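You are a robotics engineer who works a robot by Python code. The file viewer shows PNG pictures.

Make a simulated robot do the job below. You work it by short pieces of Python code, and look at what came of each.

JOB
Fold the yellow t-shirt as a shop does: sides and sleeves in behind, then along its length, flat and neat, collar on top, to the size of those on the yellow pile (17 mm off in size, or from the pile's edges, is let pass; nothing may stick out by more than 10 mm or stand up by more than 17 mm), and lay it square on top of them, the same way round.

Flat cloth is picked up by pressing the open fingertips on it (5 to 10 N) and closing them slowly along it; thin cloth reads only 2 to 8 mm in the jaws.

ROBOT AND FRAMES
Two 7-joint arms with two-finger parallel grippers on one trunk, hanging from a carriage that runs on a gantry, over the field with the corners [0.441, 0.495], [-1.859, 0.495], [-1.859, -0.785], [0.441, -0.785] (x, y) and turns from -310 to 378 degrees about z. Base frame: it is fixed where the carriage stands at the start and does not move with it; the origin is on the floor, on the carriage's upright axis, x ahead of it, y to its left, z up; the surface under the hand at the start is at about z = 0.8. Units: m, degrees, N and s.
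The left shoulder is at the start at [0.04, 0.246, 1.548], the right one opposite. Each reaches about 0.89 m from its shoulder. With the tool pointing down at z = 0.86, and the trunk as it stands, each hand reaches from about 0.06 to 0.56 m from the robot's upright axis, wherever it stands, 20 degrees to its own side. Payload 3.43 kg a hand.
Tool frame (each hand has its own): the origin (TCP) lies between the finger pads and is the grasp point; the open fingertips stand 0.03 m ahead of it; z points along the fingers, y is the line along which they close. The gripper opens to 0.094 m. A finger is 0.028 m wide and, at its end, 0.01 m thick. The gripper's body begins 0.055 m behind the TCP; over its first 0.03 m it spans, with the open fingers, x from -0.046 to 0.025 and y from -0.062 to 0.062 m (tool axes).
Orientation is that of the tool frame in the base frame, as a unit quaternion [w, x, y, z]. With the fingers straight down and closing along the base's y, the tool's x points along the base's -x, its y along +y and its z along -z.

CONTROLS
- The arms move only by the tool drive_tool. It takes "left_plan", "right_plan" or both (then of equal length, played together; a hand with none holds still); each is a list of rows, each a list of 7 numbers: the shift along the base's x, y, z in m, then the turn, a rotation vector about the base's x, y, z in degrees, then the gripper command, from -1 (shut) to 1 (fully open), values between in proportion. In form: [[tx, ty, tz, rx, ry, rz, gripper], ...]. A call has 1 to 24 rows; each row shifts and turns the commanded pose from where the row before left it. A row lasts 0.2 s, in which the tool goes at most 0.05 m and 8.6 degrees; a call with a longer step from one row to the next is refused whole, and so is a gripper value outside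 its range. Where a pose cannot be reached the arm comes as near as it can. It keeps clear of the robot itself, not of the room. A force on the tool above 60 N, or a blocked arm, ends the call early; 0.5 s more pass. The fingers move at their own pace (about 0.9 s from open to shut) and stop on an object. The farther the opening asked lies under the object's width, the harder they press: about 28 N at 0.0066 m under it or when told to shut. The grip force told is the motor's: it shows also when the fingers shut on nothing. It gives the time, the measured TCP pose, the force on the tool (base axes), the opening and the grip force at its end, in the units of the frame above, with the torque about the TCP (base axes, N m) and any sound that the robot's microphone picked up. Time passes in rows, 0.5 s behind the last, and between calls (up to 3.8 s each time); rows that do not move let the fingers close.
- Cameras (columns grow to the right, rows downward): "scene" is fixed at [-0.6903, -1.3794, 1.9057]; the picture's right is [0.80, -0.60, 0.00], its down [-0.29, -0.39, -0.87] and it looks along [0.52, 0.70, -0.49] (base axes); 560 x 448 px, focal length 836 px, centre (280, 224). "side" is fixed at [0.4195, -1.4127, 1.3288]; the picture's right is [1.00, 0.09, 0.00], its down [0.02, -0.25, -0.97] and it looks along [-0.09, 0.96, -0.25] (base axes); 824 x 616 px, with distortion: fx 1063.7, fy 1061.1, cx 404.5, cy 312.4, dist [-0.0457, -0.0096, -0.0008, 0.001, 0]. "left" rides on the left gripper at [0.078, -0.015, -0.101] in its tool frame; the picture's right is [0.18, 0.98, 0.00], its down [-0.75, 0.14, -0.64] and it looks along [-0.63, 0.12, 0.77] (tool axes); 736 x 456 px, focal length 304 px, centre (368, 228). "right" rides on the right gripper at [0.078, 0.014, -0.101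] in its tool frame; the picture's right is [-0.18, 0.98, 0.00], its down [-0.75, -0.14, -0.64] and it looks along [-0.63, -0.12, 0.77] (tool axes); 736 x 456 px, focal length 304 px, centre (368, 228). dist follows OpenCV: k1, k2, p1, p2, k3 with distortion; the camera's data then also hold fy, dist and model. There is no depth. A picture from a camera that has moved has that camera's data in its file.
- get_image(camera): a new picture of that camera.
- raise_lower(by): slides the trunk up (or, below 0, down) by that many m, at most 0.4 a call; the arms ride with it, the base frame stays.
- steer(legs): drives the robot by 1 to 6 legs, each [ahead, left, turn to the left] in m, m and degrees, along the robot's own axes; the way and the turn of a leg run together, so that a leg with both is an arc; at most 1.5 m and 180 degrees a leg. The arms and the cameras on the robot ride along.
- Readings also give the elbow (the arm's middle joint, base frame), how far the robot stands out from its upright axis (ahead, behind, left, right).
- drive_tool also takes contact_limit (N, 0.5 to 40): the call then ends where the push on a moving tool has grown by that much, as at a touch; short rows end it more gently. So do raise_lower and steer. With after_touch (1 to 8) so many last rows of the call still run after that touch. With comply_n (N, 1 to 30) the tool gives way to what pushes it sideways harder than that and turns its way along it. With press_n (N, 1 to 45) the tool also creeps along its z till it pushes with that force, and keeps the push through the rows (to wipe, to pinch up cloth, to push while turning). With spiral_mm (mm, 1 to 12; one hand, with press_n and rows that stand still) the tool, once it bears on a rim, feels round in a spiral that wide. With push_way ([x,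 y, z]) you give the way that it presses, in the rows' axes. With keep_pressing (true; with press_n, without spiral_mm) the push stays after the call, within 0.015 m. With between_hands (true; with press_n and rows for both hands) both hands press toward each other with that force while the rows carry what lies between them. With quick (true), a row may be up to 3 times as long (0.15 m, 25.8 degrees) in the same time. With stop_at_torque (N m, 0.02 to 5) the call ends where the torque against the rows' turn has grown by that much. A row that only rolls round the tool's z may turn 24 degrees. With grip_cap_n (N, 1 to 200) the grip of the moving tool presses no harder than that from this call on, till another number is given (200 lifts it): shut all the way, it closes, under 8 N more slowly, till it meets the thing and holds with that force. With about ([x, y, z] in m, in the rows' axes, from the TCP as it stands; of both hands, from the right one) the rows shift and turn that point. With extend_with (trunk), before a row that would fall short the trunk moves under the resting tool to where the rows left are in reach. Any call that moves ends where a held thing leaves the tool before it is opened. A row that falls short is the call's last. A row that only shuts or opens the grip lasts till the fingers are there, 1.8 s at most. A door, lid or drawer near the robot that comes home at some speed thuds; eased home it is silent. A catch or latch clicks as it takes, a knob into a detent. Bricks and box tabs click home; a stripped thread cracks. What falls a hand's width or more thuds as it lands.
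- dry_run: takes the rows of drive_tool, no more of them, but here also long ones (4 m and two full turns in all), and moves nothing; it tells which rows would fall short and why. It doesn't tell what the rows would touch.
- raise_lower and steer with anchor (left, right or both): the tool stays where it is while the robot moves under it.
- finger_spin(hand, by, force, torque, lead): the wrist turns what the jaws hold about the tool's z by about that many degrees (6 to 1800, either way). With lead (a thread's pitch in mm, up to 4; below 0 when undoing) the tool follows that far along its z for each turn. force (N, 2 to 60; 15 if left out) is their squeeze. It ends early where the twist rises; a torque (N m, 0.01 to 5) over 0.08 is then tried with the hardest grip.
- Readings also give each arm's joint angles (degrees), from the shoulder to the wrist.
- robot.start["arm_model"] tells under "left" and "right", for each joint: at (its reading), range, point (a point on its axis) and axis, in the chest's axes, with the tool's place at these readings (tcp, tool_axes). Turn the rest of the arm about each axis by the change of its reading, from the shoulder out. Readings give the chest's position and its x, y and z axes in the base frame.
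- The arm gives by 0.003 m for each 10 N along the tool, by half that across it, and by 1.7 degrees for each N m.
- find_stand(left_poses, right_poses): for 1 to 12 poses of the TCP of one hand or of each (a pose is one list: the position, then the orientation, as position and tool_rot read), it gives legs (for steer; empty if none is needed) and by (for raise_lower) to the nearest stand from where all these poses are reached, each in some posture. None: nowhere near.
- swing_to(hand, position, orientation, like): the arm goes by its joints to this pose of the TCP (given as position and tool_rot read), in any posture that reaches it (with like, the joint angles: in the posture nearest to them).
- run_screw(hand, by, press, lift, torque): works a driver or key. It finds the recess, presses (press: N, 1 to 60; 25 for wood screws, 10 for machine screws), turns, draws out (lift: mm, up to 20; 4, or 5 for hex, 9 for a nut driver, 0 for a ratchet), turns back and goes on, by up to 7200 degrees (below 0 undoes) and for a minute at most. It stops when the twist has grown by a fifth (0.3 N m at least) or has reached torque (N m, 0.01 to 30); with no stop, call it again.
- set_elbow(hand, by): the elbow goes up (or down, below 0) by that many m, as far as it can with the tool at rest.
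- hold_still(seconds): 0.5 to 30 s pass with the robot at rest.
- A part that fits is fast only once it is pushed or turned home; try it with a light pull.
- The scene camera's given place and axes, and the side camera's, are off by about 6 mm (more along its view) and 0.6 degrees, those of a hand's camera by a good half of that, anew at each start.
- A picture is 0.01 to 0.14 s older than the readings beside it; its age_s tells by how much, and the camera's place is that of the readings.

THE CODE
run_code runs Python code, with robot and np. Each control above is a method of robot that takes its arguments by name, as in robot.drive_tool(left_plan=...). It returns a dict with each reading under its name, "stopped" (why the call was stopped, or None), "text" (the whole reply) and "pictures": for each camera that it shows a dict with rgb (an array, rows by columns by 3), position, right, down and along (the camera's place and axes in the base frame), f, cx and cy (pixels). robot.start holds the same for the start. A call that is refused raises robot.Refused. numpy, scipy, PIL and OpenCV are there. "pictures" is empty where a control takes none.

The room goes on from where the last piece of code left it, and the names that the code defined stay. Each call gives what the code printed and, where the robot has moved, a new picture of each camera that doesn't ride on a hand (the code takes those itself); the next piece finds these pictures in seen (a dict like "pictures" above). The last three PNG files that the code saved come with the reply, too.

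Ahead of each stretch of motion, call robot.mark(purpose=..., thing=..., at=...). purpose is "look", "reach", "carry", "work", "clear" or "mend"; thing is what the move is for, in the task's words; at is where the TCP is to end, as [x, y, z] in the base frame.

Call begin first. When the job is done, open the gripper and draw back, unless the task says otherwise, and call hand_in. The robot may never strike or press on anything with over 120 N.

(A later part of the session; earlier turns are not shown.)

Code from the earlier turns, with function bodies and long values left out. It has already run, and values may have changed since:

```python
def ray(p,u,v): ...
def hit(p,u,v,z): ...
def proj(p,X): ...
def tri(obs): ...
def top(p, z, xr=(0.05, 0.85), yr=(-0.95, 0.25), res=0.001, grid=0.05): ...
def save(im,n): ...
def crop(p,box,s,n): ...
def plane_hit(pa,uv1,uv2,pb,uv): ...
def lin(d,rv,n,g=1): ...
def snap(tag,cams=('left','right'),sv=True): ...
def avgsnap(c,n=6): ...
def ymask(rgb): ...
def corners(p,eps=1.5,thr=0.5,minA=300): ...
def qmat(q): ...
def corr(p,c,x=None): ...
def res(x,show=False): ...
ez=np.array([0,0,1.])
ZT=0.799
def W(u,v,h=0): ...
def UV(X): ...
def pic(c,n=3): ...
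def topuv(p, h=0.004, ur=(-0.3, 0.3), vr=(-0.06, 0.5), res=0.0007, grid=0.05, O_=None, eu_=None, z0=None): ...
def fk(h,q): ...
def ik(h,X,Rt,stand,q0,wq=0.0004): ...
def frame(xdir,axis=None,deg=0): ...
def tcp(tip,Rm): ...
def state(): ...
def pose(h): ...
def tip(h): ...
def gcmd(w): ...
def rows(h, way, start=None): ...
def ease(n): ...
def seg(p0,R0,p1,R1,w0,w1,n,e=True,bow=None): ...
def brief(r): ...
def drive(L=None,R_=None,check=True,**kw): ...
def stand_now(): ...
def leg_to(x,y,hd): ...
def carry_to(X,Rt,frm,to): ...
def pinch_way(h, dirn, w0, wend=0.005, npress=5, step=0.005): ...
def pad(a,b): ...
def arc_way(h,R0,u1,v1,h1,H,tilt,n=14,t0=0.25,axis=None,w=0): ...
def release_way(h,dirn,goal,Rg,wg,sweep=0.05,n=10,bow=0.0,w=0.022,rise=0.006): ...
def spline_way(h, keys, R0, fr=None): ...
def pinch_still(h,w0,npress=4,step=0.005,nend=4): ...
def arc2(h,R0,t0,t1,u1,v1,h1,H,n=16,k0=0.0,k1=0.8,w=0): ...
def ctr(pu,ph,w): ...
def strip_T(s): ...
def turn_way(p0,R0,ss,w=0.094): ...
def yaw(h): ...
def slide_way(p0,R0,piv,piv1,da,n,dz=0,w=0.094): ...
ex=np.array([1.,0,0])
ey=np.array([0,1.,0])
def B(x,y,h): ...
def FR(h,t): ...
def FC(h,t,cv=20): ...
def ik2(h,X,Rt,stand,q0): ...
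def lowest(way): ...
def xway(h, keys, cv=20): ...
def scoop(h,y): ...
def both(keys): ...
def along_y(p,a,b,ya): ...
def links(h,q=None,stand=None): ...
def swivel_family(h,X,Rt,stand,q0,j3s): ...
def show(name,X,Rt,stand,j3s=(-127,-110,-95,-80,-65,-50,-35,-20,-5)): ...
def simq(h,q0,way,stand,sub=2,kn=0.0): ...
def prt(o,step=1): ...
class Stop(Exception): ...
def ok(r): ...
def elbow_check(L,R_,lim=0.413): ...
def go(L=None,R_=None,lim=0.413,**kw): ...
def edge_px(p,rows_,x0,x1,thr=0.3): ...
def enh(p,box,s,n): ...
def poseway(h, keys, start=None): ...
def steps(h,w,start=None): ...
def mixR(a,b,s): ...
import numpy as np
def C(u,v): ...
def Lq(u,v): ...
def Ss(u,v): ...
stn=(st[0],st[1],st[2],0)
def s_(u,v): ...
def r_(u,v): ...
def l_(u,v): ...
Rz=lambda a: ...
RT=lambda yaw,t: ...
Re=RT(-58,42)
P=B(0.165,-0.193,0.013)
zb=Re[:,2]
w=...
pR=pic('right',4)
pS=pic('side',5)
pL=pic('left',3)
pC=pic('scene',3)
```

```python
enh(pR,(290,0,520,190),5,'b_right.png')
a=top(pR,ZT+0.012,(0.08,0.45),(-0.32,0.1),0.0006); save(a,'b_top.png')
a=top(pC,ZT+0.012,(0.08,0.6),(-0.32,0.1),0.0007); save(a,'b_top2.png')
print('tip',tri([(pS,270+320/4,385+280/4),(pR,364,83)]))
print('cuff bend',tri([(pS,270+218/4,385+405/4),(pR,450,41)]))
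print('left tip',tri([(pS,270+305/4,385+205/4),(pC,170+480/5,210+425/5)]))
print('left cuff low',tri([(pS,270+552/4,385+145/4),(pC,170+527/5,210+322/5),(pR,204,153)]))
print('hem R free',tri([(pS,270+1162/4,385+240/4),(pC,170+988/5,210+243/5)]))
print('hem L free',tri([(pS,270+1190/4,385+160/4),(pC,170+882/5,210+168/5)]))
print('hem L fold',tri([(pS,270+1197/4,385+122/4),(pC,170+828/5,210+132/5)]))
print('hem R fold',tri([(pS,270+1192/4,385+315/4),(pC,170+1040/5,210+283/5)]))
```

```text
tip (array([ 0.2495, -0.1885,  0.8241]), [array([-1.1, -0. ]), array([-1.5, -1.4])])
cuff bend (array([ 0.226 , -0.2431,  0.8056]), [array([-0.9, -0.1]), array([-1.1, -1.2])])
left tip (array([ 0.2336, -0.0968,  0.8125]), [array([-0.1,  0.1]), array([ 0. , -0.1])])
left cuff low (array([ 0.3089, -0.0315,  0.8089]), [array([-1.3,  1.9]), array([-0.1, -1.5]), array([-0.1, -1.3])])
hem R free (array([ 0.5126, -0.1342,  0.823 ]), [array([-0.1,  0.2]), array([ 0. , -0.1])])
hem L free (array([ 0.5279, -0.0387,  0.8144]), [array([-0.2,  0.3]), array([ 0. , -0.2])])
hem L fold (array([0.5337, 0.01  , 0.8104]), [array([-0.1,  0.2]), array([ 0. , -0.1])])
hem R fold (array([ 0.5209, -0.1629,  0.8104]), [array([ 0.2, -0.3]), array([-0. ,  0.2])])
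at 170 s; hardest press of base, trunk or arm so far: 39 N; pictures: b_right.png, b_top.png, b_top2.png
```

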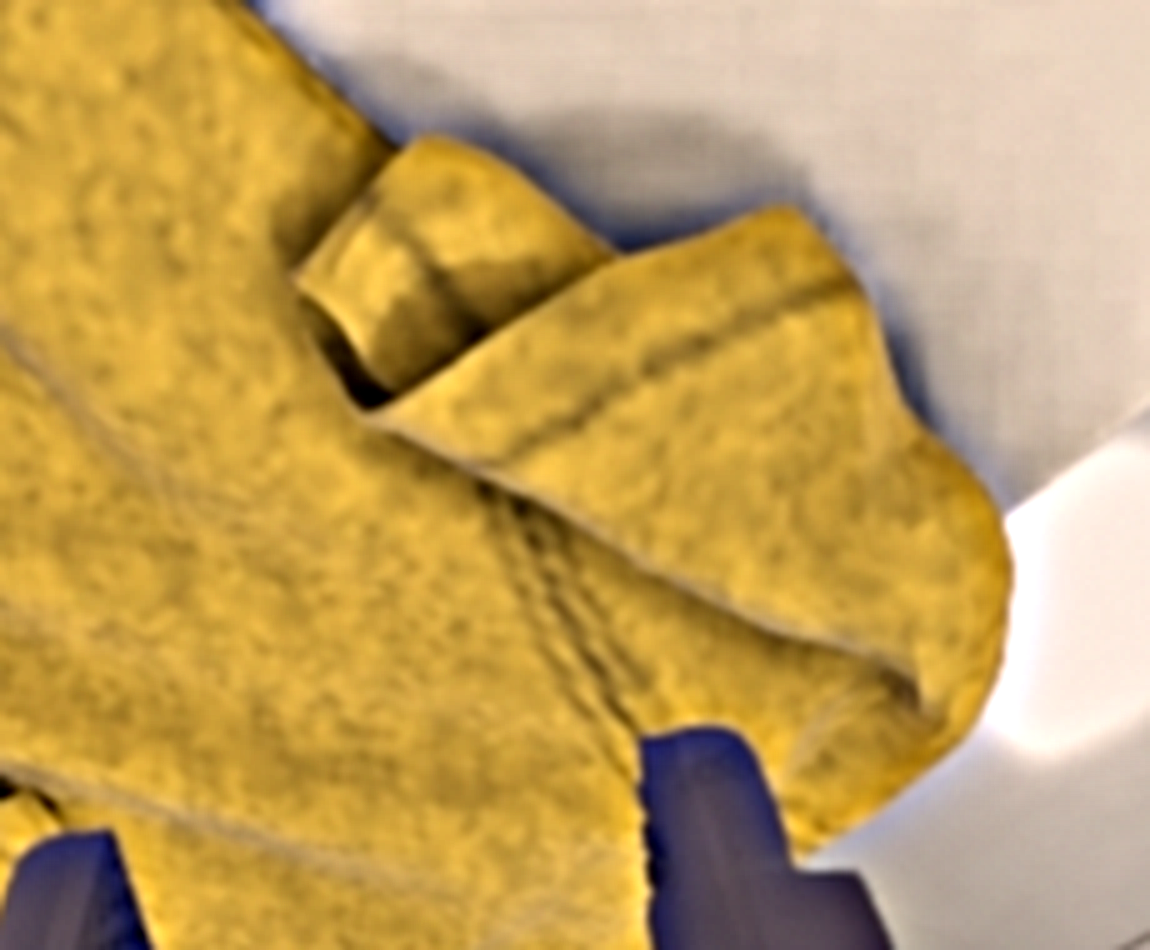

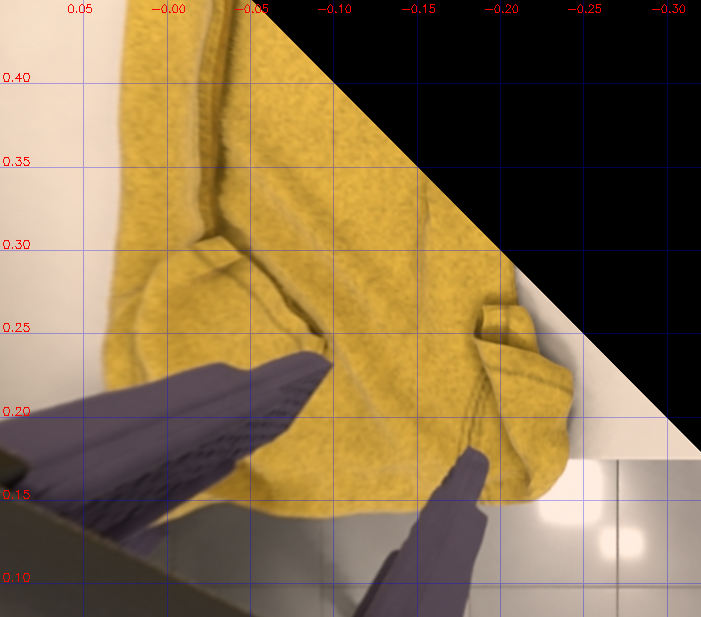

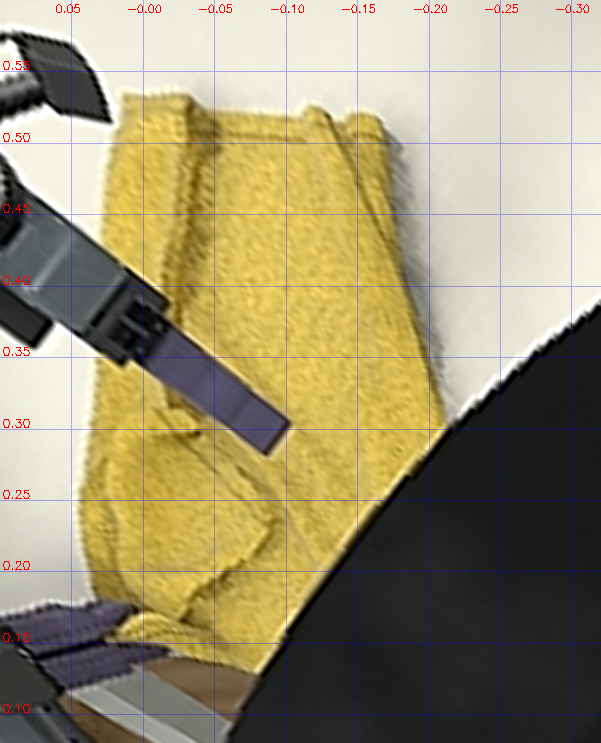

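```python
robot.mark(purpose='mend',thing="yellow t-shirt, slid onto the table",at=[0.47,-0.06,0.834])
wr=poseway('right',[0.05,(4,B(0.33,-0.11,0.085),RT(-16,3),0.09),(7,B(0.395,-0.068,0.035),RT(-3,0),0.094),(10,B(0.40,-0.066,0.0045),RT(-3,0),0.094),(11,B(0.40,-0.066,0.0045),RT(-3,0),0.094),(18,B(0.47,-0.058,0.0045),RT(1,0),0.094)])
X=tip('left')
wl=xway('left',[(0,X[0],X[1],X[2]-ZT,-52,0),(9,X[0],X[1],X[2]-ZT,-52,0),(12,X[0],X[1],0.017,-52,0),(13,X[0]+0.002,X[1],0.017,-52,0),(18,0.213,0.005,0.017,-52,0)])
print(steps('right',wr),lowest(wl[12:]))
go(wl,wr)
pR=pic('right',3); pS=pic('side',5); pL=pic('left',3); pC=pic('scene',3)
crop(pL,(300,0,660,300),3,'b_left.png'); crop(pS,(290,375,650,505),3,'b_side.png'); crop(pC,(180,200,420,330),5,'b_scene.png')
```

```text
(np.float64(0.036), np.float64(4.98)) [0.006 0.006 0.006 0.006 0.006 0.006]
  sim left elbow x max 0.083 j2 min 4.1 err 0.0 end [-16.  13. -97.  47.  66.   1. -29.]
  sim right elbow x max 0.361 j2 min 2.3 err 0.0 end [ 32.   2. -85.  48. -44. -39. -66.]
t 174.5 stopped None
  left tip uvh [-0.1915  0.3391  0.0167] tcp [0.1906, 0.0153, 0.833] F [-1.5, 0.3, 0.6] open 0.0072 grip 15.8 q [-15.2, 12.2, -99.1, 45.4, 67.3, -0.7, -27.9]
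  right tip uvh [0.055  0.2435 0.0057] tcp [0.4698, -0.0574, 0.8347] F [1.4, 0.3, 3.9] open 0.0936 grip 0.1 q [32.2, 2.5, -85.4, 48.4, -43.8, -39.3, -65.4]
  stand [0.138, -0.0559, -0.1] [0.1381, -0.0537, 1.5483]
  > left joints allow a turn about the tool's z of: [160.0, -280.0]
  > right joints allow a turn about the tool's z of: [190.0, -160.0]
  > hardest press of base, trunk or arm so far: 39 N
  > stops so far: 3
  elbows [0.085, 0.234, 1.224] [0.361, -0.284, 1.262]
at 175 s; hardest press of base, trunk or arm so far: 39 N; pictures: scene, side, b_left.png, b_side.png, b_scene.png
```

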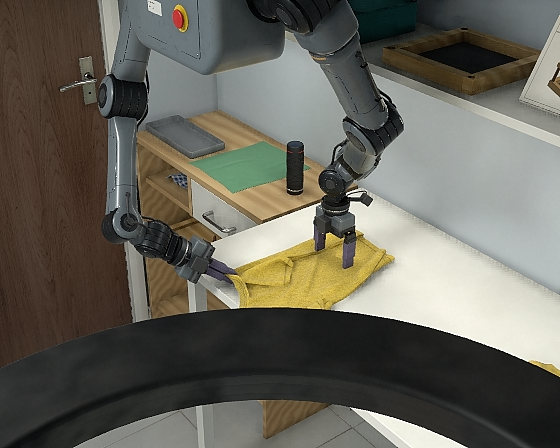

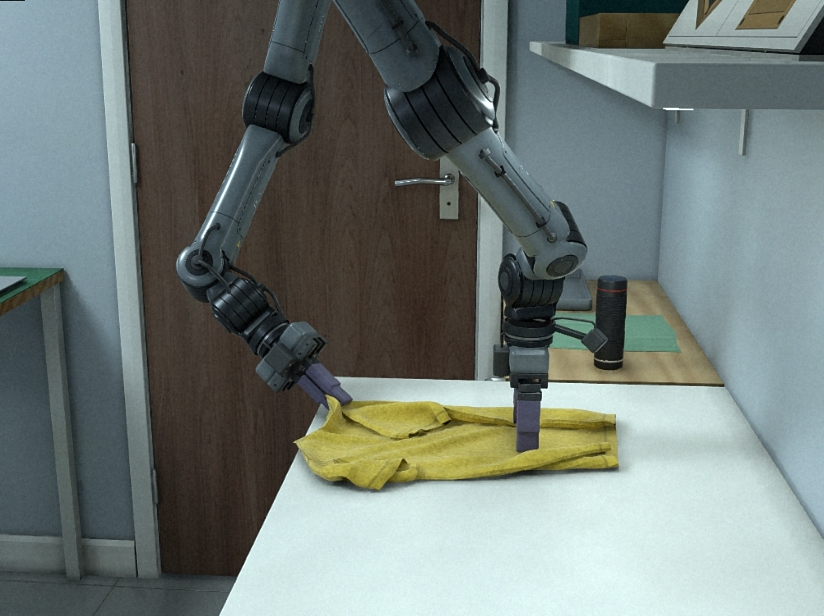

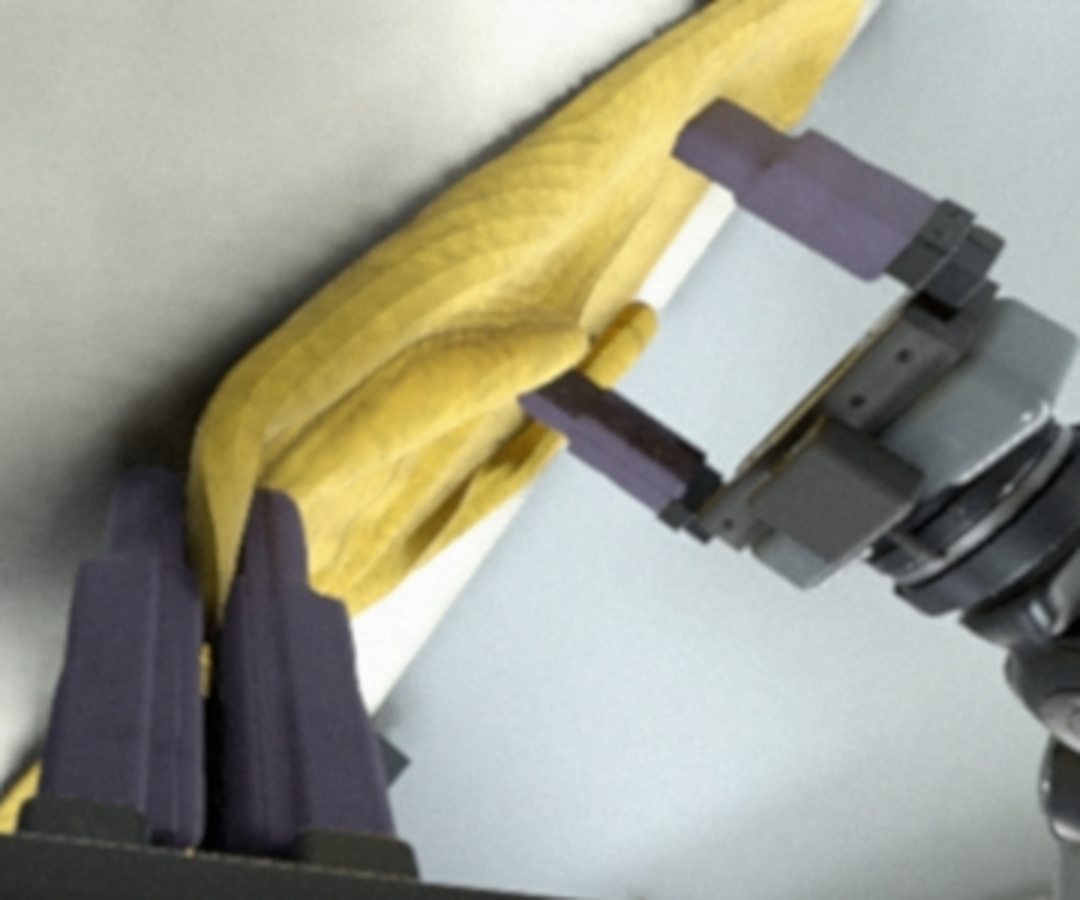

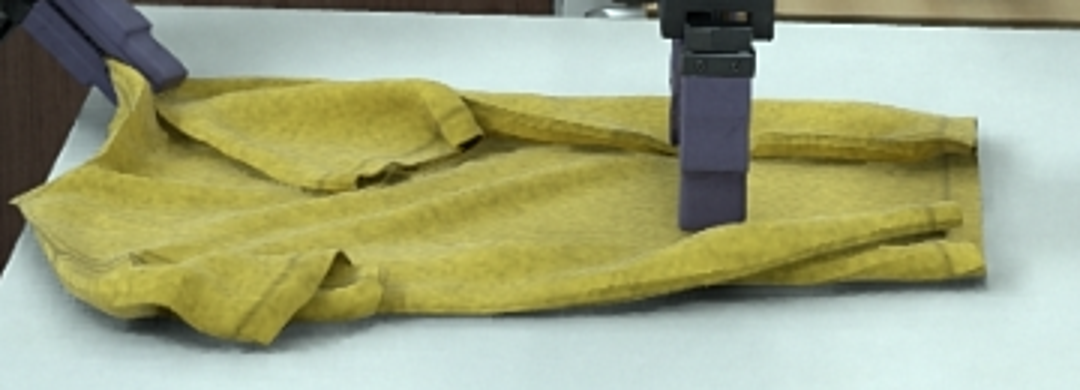

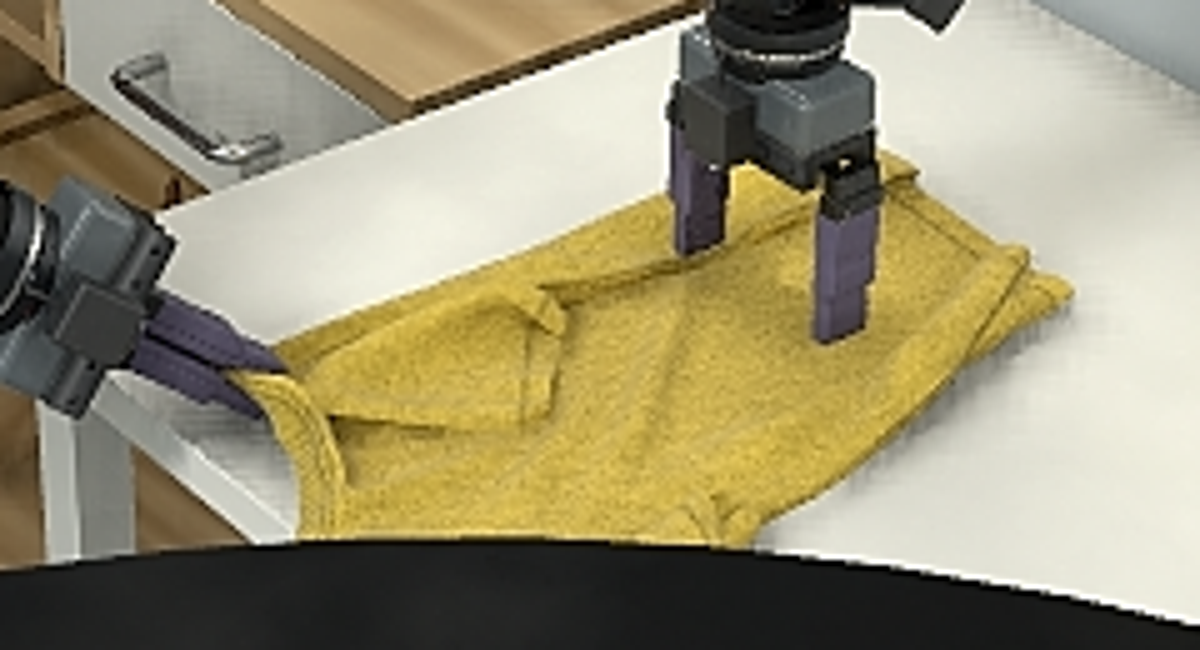

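```python
robot.mark(purpose='mend',thing="yellow t-shirt's arched left flap",at=[0.295,0.025,0.915])
X=tip('left'); R0=FC('left',-52); up=R0[:,1]*np.sign(R0[2,1])
RL=frame(ey)
wl=poseway('left',[0.0,(1,X+0.004*up,R0,0.018),(2,X+0.009*up,R0,0.028),(3,X+0.010*up-0.004*ex,R0,0.03),(6,X+0.010*up-0.05*ex,R0,0.03),(9,B(0.175,0.02,0.085),mixR(R0,RL,0.3),0.04),(16,B(0.295,0.028,0.085),RL,0.05)])
print(steps('left',wl),lowest(wl))
go(wl,None)
pS=pic('side',5); pL=pic('left',4); pC=pic('scene',3)
save(pL['rgb'],'b_left.png'); crop(pS,(290,375,650,505),3,'b_side.png'); save(top(pL,ZT+0.012,(0.13,0.5),(-0.3,0.1),0.0005),'b_top.png')
```

```text
(np.float64(0.0319), np.float64(5.55)) [0.002 0.002 0.002 0.002 0.002 0.002 0.018 0.048 0.065 0.067 0.069 0.072 0.075 0.078 0.081 0.085]
  sim left elbow x max 0.131 j2 min 10.5 err 0.0 end [-19.  22. -50. 102.   6. -73. -42.]
t 178.3 stopped None
  left tip uvh [-0.1073  0.351   0.085 ] tcp [0.295, 0.0279, 0.914] F [-0.3, -0.4, 0.1] open 0.0504 grip 0.0 q [-16.8, 23.5, -51.0, 102.1, -4.2, -73.8, -31.3]
  right tip uvh [0.0553 0.2436 0.0057] tcp [0.4701, -0.0573, 0.8347] F [1.4, 0.2, 3.9] open 0.0936 grip 0.0 q [32.2, 2.4, -85.4, 48.2, -43.7, -39.3, -65.5]
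  stand [0.138, -0.0558, -0.1] [0.1382, -0.0537, 1.5488]
  > left joints allow a turn about the tool's z of: [260.0, -140.0]
  > hardest press of base, trunk or arm so far: 39 N
  > stops so far: 3
  elbows [0.105, 0.305, 1.236] [0.361, -0.283, 1.263]
at 178 s; hardest press of base, trunk or arm so far: 39 N; pictures: scene, side, b_left.png, b_side.png, b_top.png
```

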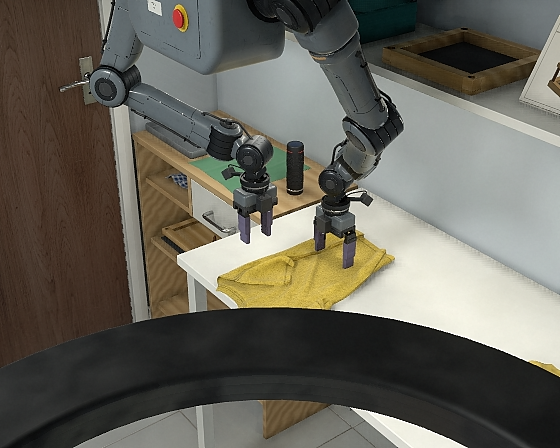

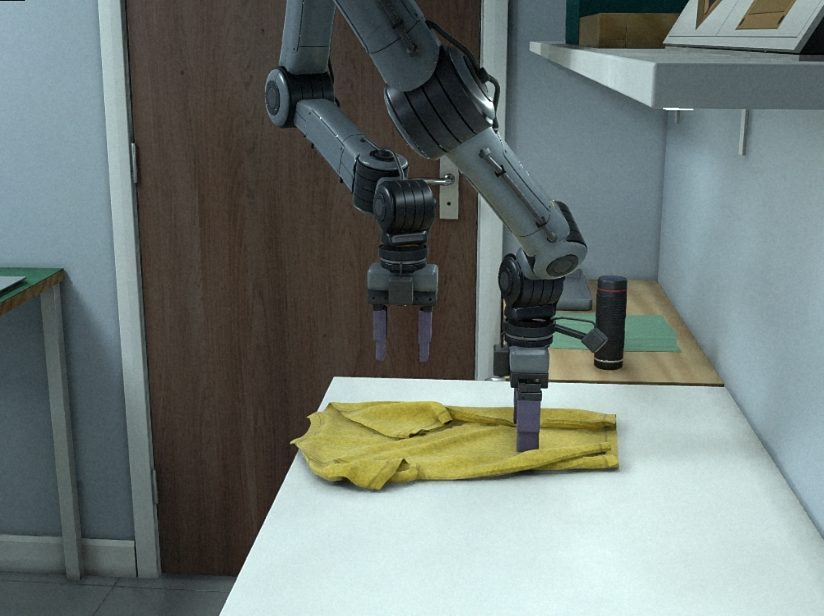

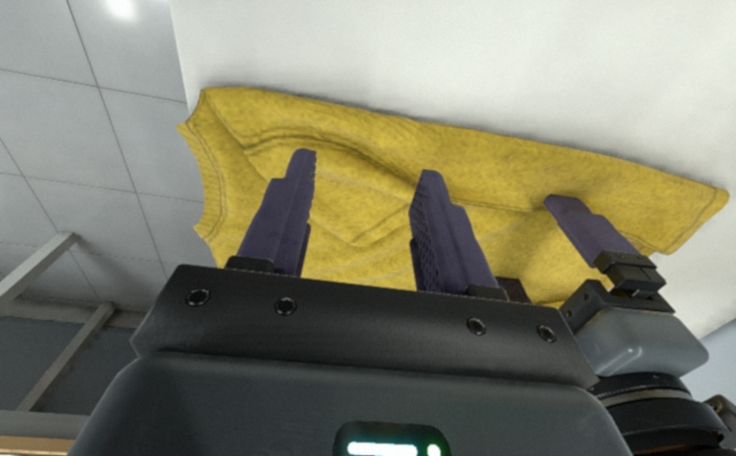

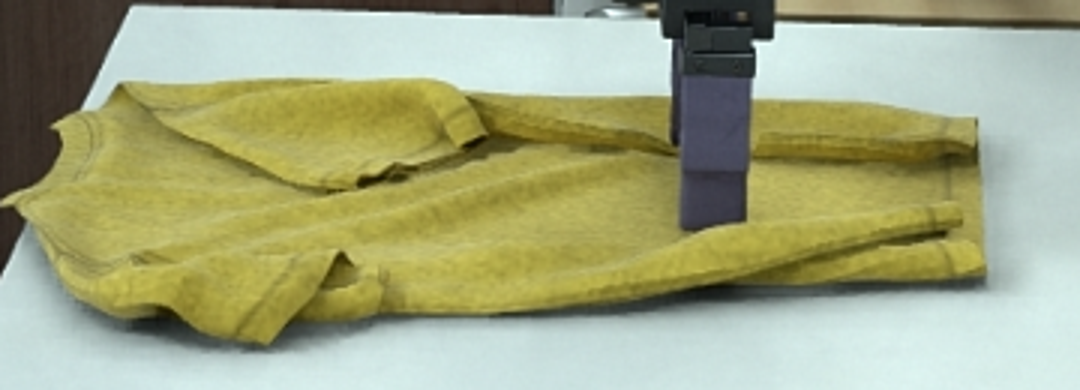

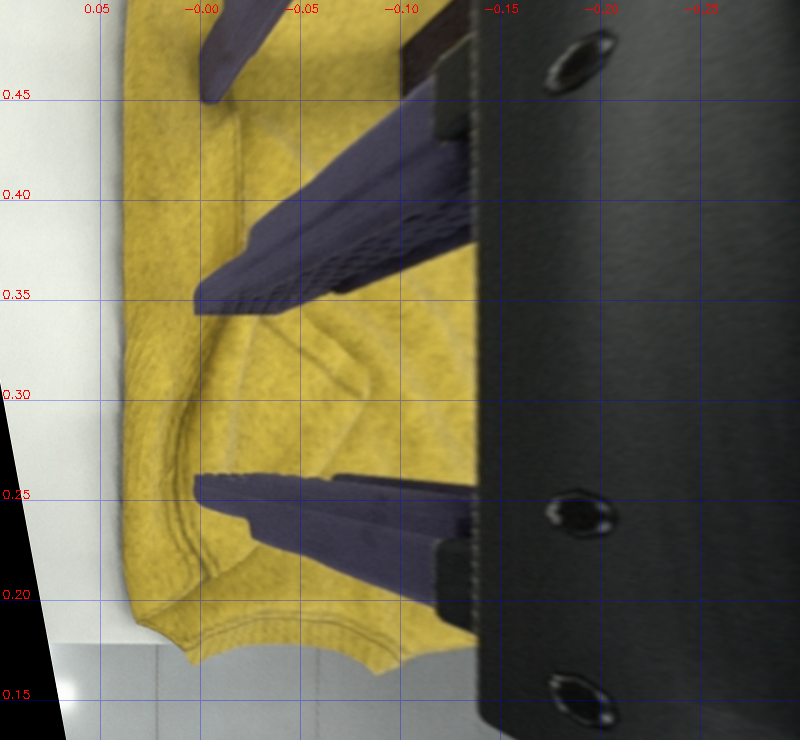

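```python
robot.mark(purpose='mend',thing="yellow t-shirt's arched left sleeve",at=[0.305,-0.035,0.838])
wl=poseway('left',[0.05,(2,B(0.303,0.012,0.045),RL,0.05),(4,B(0.305,-0.008,0.02),RL,0.05),(6,B(0.305,-0.024,0.0105),RL,0.05),(8,B(0.305,-0.034,0.0075),RL,0.05),(9,B(0.305,-0.036,0.0075),RL,0.05),(11,B(0.305,-0.046,0.03),RL,0.05),(14,B(0.305,-0.04,0.08),RL,0.07)])
print(steps('left',wl),lowest(wl))
go(wl,None)
pS=pic('side',5); pL=pic('left',4); pC=pic('scene',3)
save(pL['rgb'],'b_left.png'); crop(pS,(290,375,650,505),3,'b_side.png'); save(top(pL,ZT+0.012,(0.13,0.5),(-0.3,0.1),0.0005),'b_top.png')
```

```text
(np.float64(0.0239), np.float64(0.22)) [0.063 0.045 0.03  0.02  0.014 0.01  0.008 0.007 0.007 0.015 0.03  0.044 0.061 0.08 ]
  sim left elbow x max 0.151 j2 min 11.5 err 0.0 end [-10.  16. -60.  94.   2. -76. -31.]
t 181.7 stopped None
  left tip uvh [-0.1056  0.2826  0.08  ] tcp [0.3054, -0.0396, 0.909] F [-0.6, -0.1, -0.8] open 0.0705 grip 0.0 q [-9.4, 16.1, -60.1, 94.5, 1.7, -75.7, -29.8]
  right tip uvh [0.0554 0.2436 0.0057] tcp [0.4702, -0.0573, 0.8347] F [1.6, 0.7, 3.2] open 0.0936 grip 0.1 q [32.2, 2.4, -85.4, 48.2, -43.7, -39.3, -65.5]
  stand [0.138, -0.0559, -0.1] [0.1382, -0.0537, 1.5488]
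  > left joints allow a turn about the tool's z of: [270.0, -130.0]
  > hardest press of base, trunk or arm so far: 39 N
  > stops so far: 3
  elbows [0.139, 0.261, 1.218] [0.361, -0.283, 1.263]
at 182 s; hardest press of base, trunk or arm so far: 39 N; pictures: scene, side, b_left.png, b_side.png, b_top.png
```

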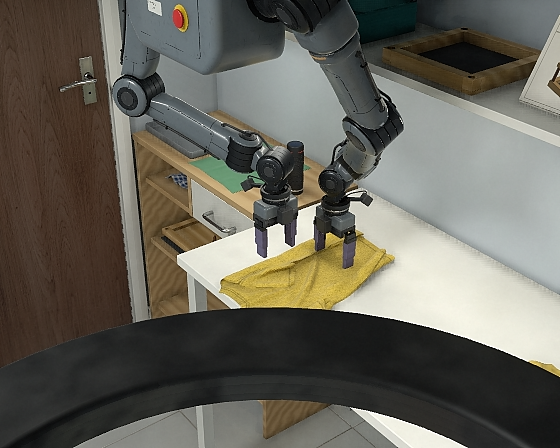

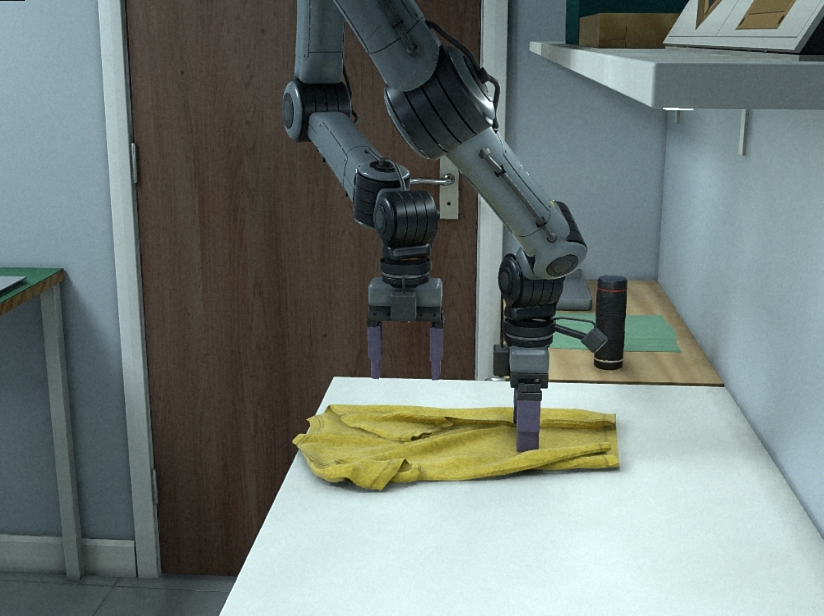

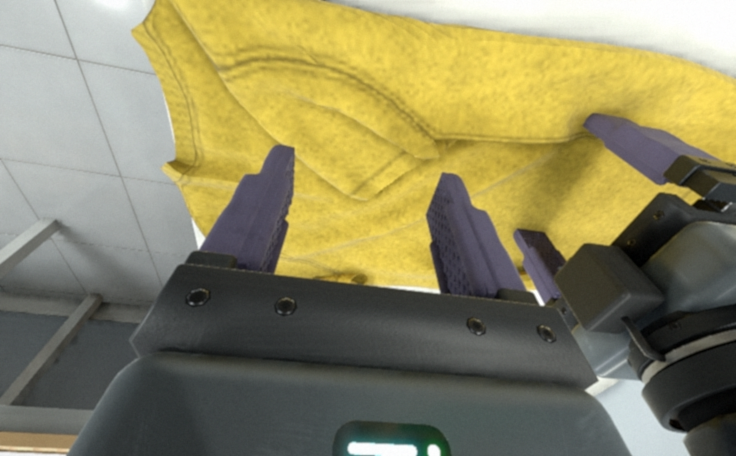

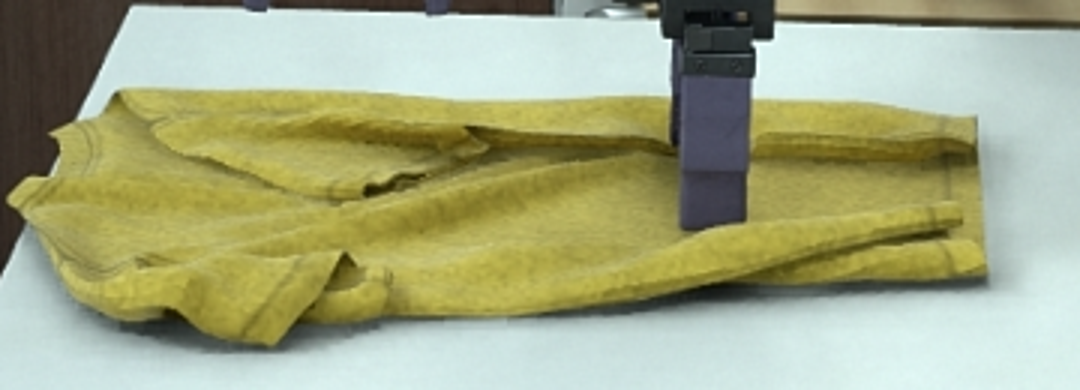

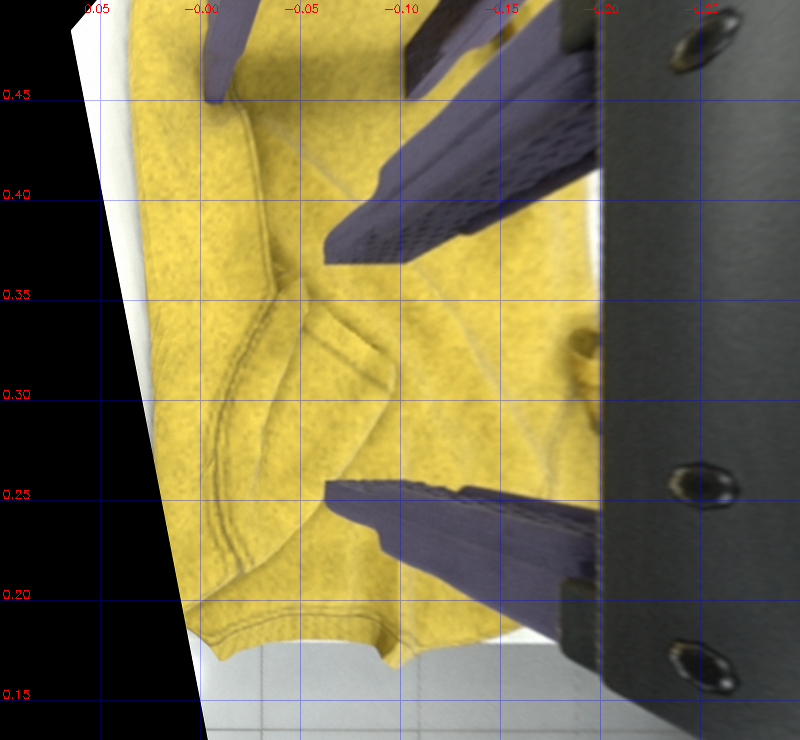

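```python
print(hit(pS,380.7,490,ZT+0.006))
robot.mark(purpose='mend',thing="yellow t-shirt's right sleeve tip",at=[0.272,-0.285,0.875])
wl=poseway('left',[0.07,(3,B(0.295,-0.033,0.03),RL,0.075),(6,B(0.295,-0.033,0.0065),RL,0.075),(14,B(0.295,-0.033,0.0065),RL,0.075)])
wr=poseway('right',[0.094,(2,B(0.47,-0.06,0.015),RT(1,0),0.094),(5,B(0.455,-0.12,0.075),RT(0,8),0.07),(9,B(0.37,-0.25,0.09),RT(0,22),0.045),(14,B(0.272,-0.272,0.05),RT(0,35),0.04)])
print(steps('right',wr),lowest(wr)); prt(simq('right',state()['right_joint angles'],wr,stn),3)
go(wl,wr)
pS=pic('side',5); pR=pic('right',4); pL=pic('left',3); pC=pic('scene',3)
save(pR['rgb'],'b_right.png'); crop(pS,(290,400,470,510),5,'b_side.png'); save(top(pR,ZT+0.01,(0.13,0.4),(-0.35,-0.05),0.0004),'b_top.png')
```

```text
[ 0.295  -0.2477  0.805 ]
(np.float64(0.0482), np.float64(3.5)) [0.008 0.015 0.03  0.054 0.069 0.073 0.076 0.078 0.078 0.075 0.069 0.059 0.047 0.033]
    [ 32.   3. -85.  50. -44. -40. -65.] 0.0 [ 0.362 -0.287  1.262]
    [ 32.  18. -81.  73. -50. -42. -59.] 0.0 [ 0.357 -0.375  1.269]
    [ 27.  42. -80.  94. -41. -31. -65.] 0.0 [ 0.304 -0.503  1.306]
    [ 18.  57. -82. 100. -25. -16. -76.] 0.0 [ 0.246 -0.567  1.349]
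    [ 11.  59. -84.  94. -15.  -3. -83.] 0.0 [ 0.218 -0.573  1.349]
    [  8.  57. -85.  91. -12.   2. -85.] 0.0 [ 0.21  -0.568  1.342]
  sim left elbow x max 0.148 j2 min 12.6 err 0.0 end [ -8.  13. -61.  79.   2. -64. -30.]
  sim right elbow x max 0.363 j2 min 2.9 err 0.0 end [  8.  57. -85.  90. -12.   2. -85.]
t 184.9 stopped None
  left tip uvh [-0.1148  0.2896  0.0076] tcp [0.2952, -0.0339, 0.8366] F [-2.4, 0.3, 2.5] open 0.0744 grip 0.0 q [-7.5, 12.9, -61.6, 78.9, 1.8, -63.7, -29.3]
  right tip uvh [-0.1702  0.0555  0.0492] tcp [0.2713, -0.2903, 0.8729] F [0.4, 2.1, -1.1] open 0.0417 grip 0.1 q [8.6, 57.3, -85.5, 90.4, -11.7, 1.7, -85.2]
  stand [0.138, -0.0559, -0.1] [0.1383, -0.0537, 1.5488]
  > left joints allow a turn about the tool's z of: [260.0, -100.0]
  > right joints allow a turn about the tool's z of: [330.0, -110.0]
  > hardest press of base, trunk or arm so far: 39 N
  > stops so far: 3
  elbows [0.149, 0.242, 1.213] [0.211, -0.568, 1.342]
at 185 s; hardest press of base, trunk or arm so far: 39 N; pictures: scene, side, b_right.png, b_side.png, b_top.png
```

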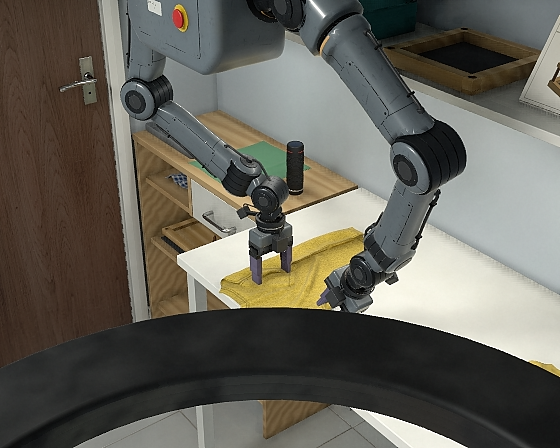

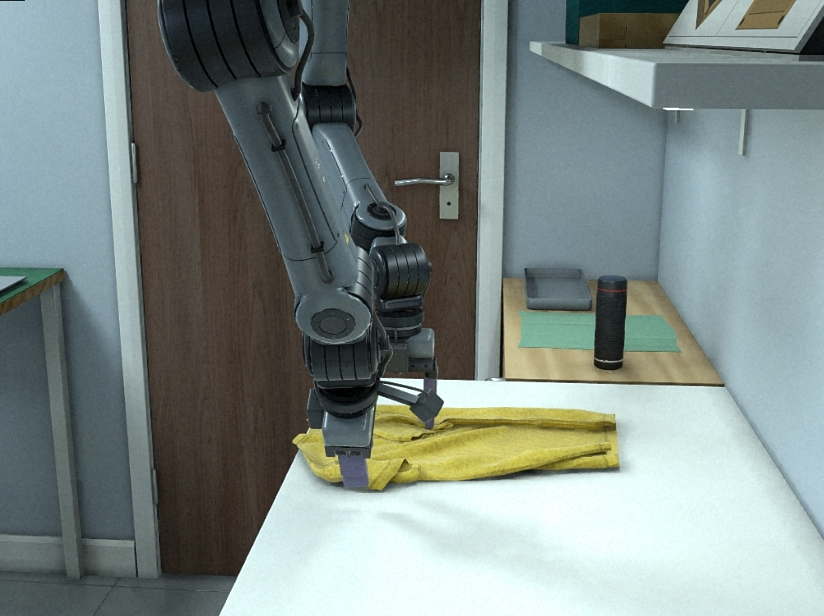

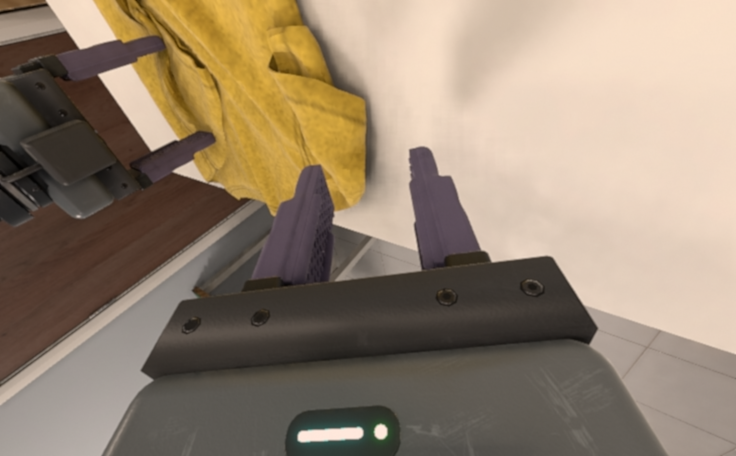

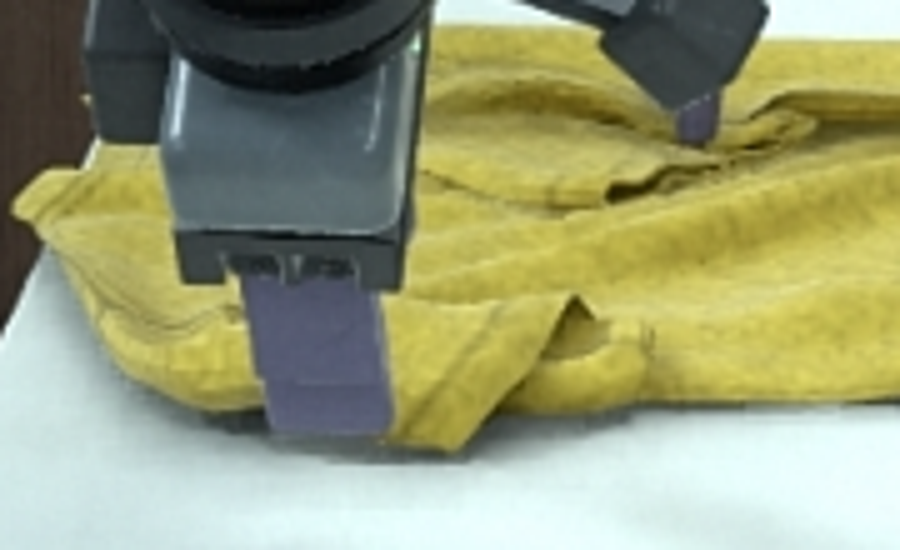

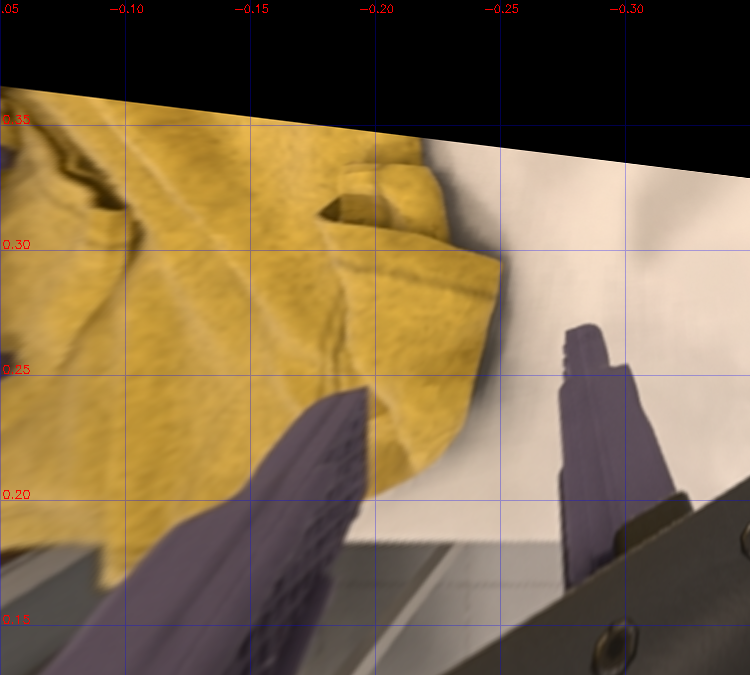

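```python
print(tri([(pS,381,490),(pR,366,98)]))
o,d1=ray(pR,366,98); _,d2=ray(pR,365,185); n=np.cross(d1,d2)
for u,v in ((272,345),(237,341),(215,335),(195,325),(180,313),(160,305)):
    o2,d=ray(pS,290+u/3,375+v/3); s=((o-o2)@n)/(d@n); print((o2+s*d-[0,0,ZT]).round(4))
crop(pR,(240,10,450,240),5,'b_right.png')
```

```text
(array([ 0.2953, -0.25  ,  0.8062]), [array([-0.3, -0.1]), array([ 0.1, -0.6])])
[ 0.2952 -0.2498  0.0069]
[ 0.2809 -0.2458  0.0064]
[ 0.272  -0.2449  0.0083]
[ 0.2642 -0.2462  0.0128]
[ 0.2588 -0.2491  0.0191]
[ 0.2509 -0.2495  0.0224]
at 185 s; hardest press of base, trunk or arm so far: 39 N; pictures: b_right.png
```

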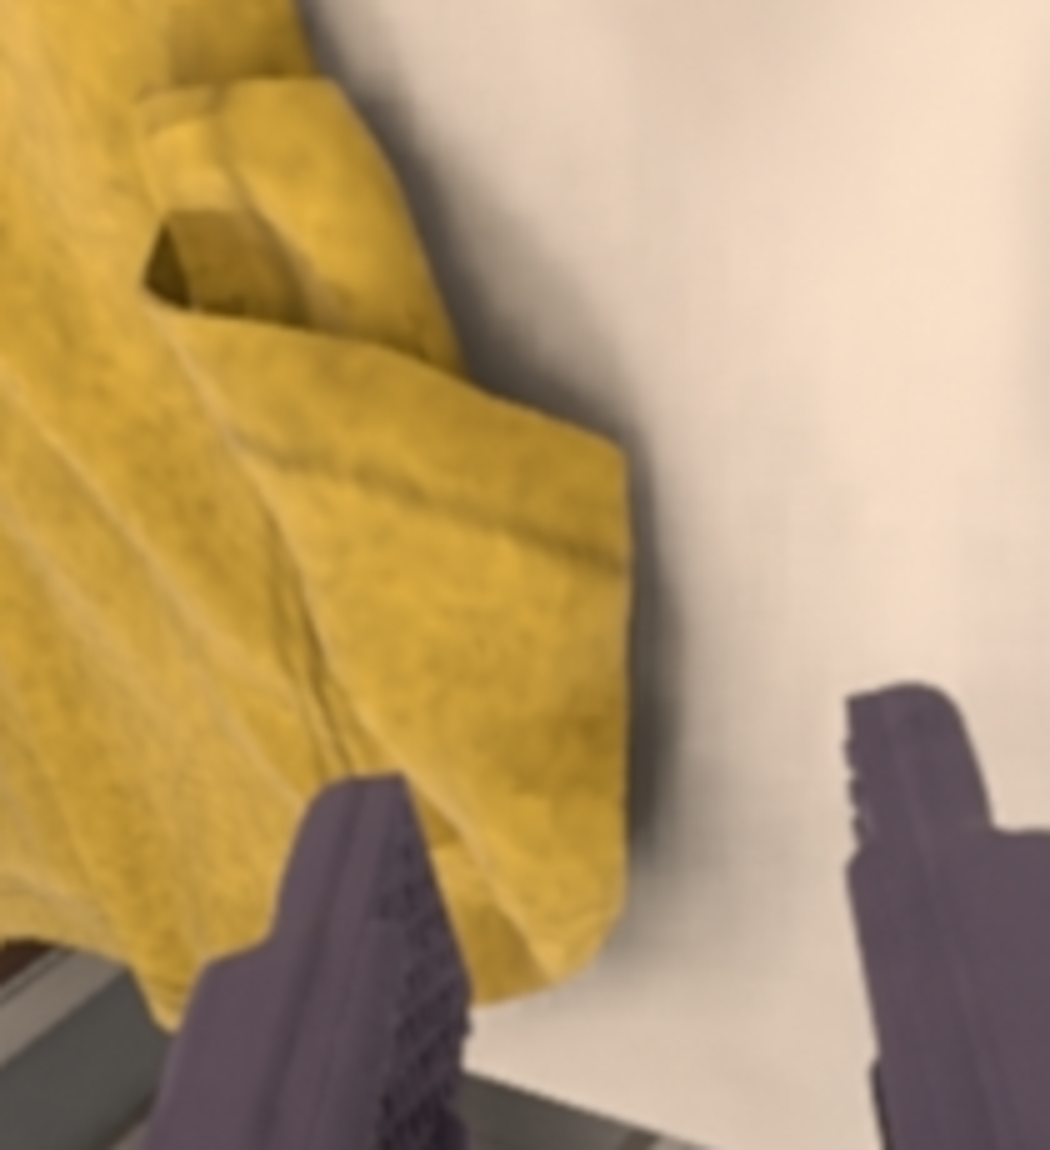

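```python
Rg=RT(0,40); yt=Rg[:,1]
def lowf(x,y,h,w,Rm=None):
    Rm=Rg if Rm is None else Rm
    return B(x,y,h)-w/2*Rm[:,1]
robot.mark(purpose='mend',thing="yellow t-shirt's right sleeve tip",at=list(map(float,tcp(lowf(0.267,-0.232,0.015,0),Rg))))
ks=[0.041,(2,lowf(0.26,-0.275,0.012,0.04),Rg,0.04),(4,lowf(0.257,-0.258,0.0038,0.04),Rg,0.04),(6,lowf(0.258,-0.238,0.0038,0.04),Rg,0.04),(8,lowf(0.266,-0.234,0.008,0.04),Rg,0.038),
    (9,lowf(0.267,-0.233,0.012,0.034),Rg,0.028),(10,lowf(0.267,-0.231,0.015,0.024),Rg,0.018),(11,lowf(0.267,-0.23,0.016,0.014),Rg,0.008),(12,lowf(0.267,-0.23,0.016,0.004),Rg,0),(13,lowf(0.267,-0.23,0.016,0.004),Rg,0)]
wr=poseway('right',ks); print(steps('right',wr),lowest(wr))
go(None,wr)
pS=pic('side',3); pR=pic('right',4); pL=pic('left',3)
crop(pR,(200,0,560,290),3,'b_right.png'); crop(pS,(290,400,470,510),5,'b_side.png'); save(pL['rgb'],'b_left.png')
```

```text
(np.float64(0.0178), np.float64(2.73)) [ 0.016  0.006 -0.    -0.003 -0.003 -0.003 -0.001  0.002  0.008  0.011  0.012  0.011  0.011]
  sim right elbow x max 0.213 j2 min 48.0 err 0.0 end [  8.  48. -86.  80. -10.   8. -87.]
t 186.6 stopped stopped in row 7 (right hand): the force on the tool passed its limit at 80 N (the readings are from after the stop); the commanded pose is now the measured one
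  left tip uvh [-0.1148  0.2894  0.0078] tcp [0.2951, -0.0339, 0.8368] F [-0.7, -1.1, 1.5] open 0.0744 grip 0.1 q [-7.5, 13.1, -61.8, 79.1, 2.0, -63.5, -29.2]
  right tip uvh [-0.1792  0.0931  0.0198] tcp [0.2574, -0.2557, 0.8424] F [-0.4, 2.3, 1.7] open 0.039 grip 0.1 q [6.7, 50.1, -86.0, 82.5, -9.3, 6.0, -87.1]
  stand [0.138, -0.0556, 0.0] [0.1382, -0.0532, 1.5484]
  > right joints allow a turn about the tool's z of: [340.0, -110.0]
  > hardest press of base, trunk or arm so far: 39 N
  > stops so far: 4, the hardest at 80 N
  > stopped in row 7 (right hand): the force on the tool passed its limit at 80 N (the readings are from after the stop); the commanded pose is now the measured one
  elbows [0.149, 0.243, 1.213] [0.208, -0.54, 1.309]
Traceback (most recent call last):
  File "code79", line 10, in <module>
    go(None,wr)
    ~~^^^^^^^^^
  File "code48", line 20, in go
    return ok(robot.drive_tool(**a,**kw))
  File "code48", line 5, in ok
    if r['stopped']: raise Stop(r['stopped'])
                     ^^^^^^^^^^^^^^^^^^^^^^^^
Stop: stopped in row 7 (right hand): the force on the tool passed its limit at 80 N (the readings are from after the stop); the commanded pose is now the measured one
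at 187 s; hardest force stop 80 N; hardest press of base, trunk or arm so far: 39 N; pictures: scene, side
```

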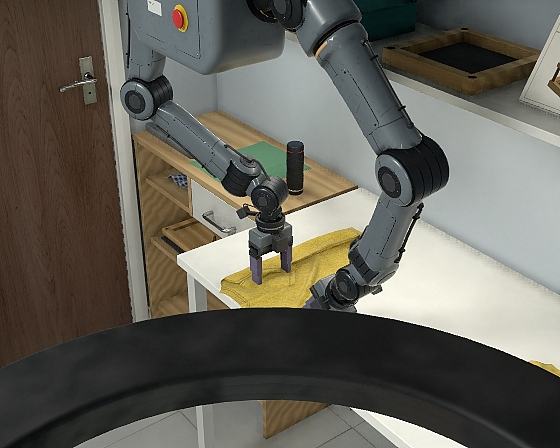

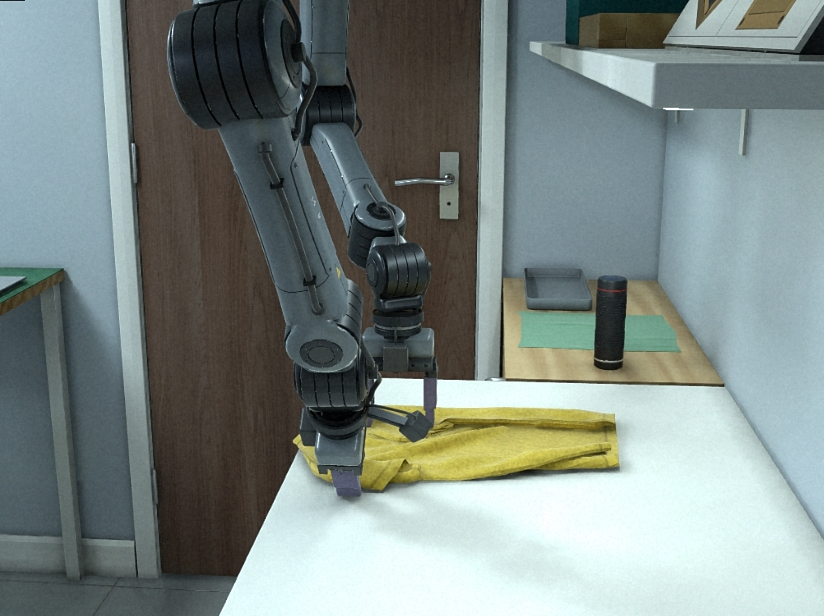

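```python
pS=pic('side',3); pR=pic('right',4); pL=pic('left',3)
crop(pR,(200,0,560,290),3,'b_right.png'); crop(pS,(290,400,470,510),5,'b_side.png'); save(pL['rgb'],'b_left.png')
p,Rm=pose('right'); print(p,Rm.round(3),lowest([(p,Rm,0.039)]), tip('right')+0.0195*Rm[:,1]-[0,0,ZT])
```

```text
[ 0.2574 -0.2557  0.8424] [[ 1.     0.003  0.001]
 [ 0.001 -0.786  0.618]
 [ 0.003 -0.618 -0.786]] [0.002] [ 0.2575 -0.2525  0.0078]
at 187 s; hardest press of base, trunk or arm so far: 39 N; pictures: b_right.png, b_side.png, b_left.png
```

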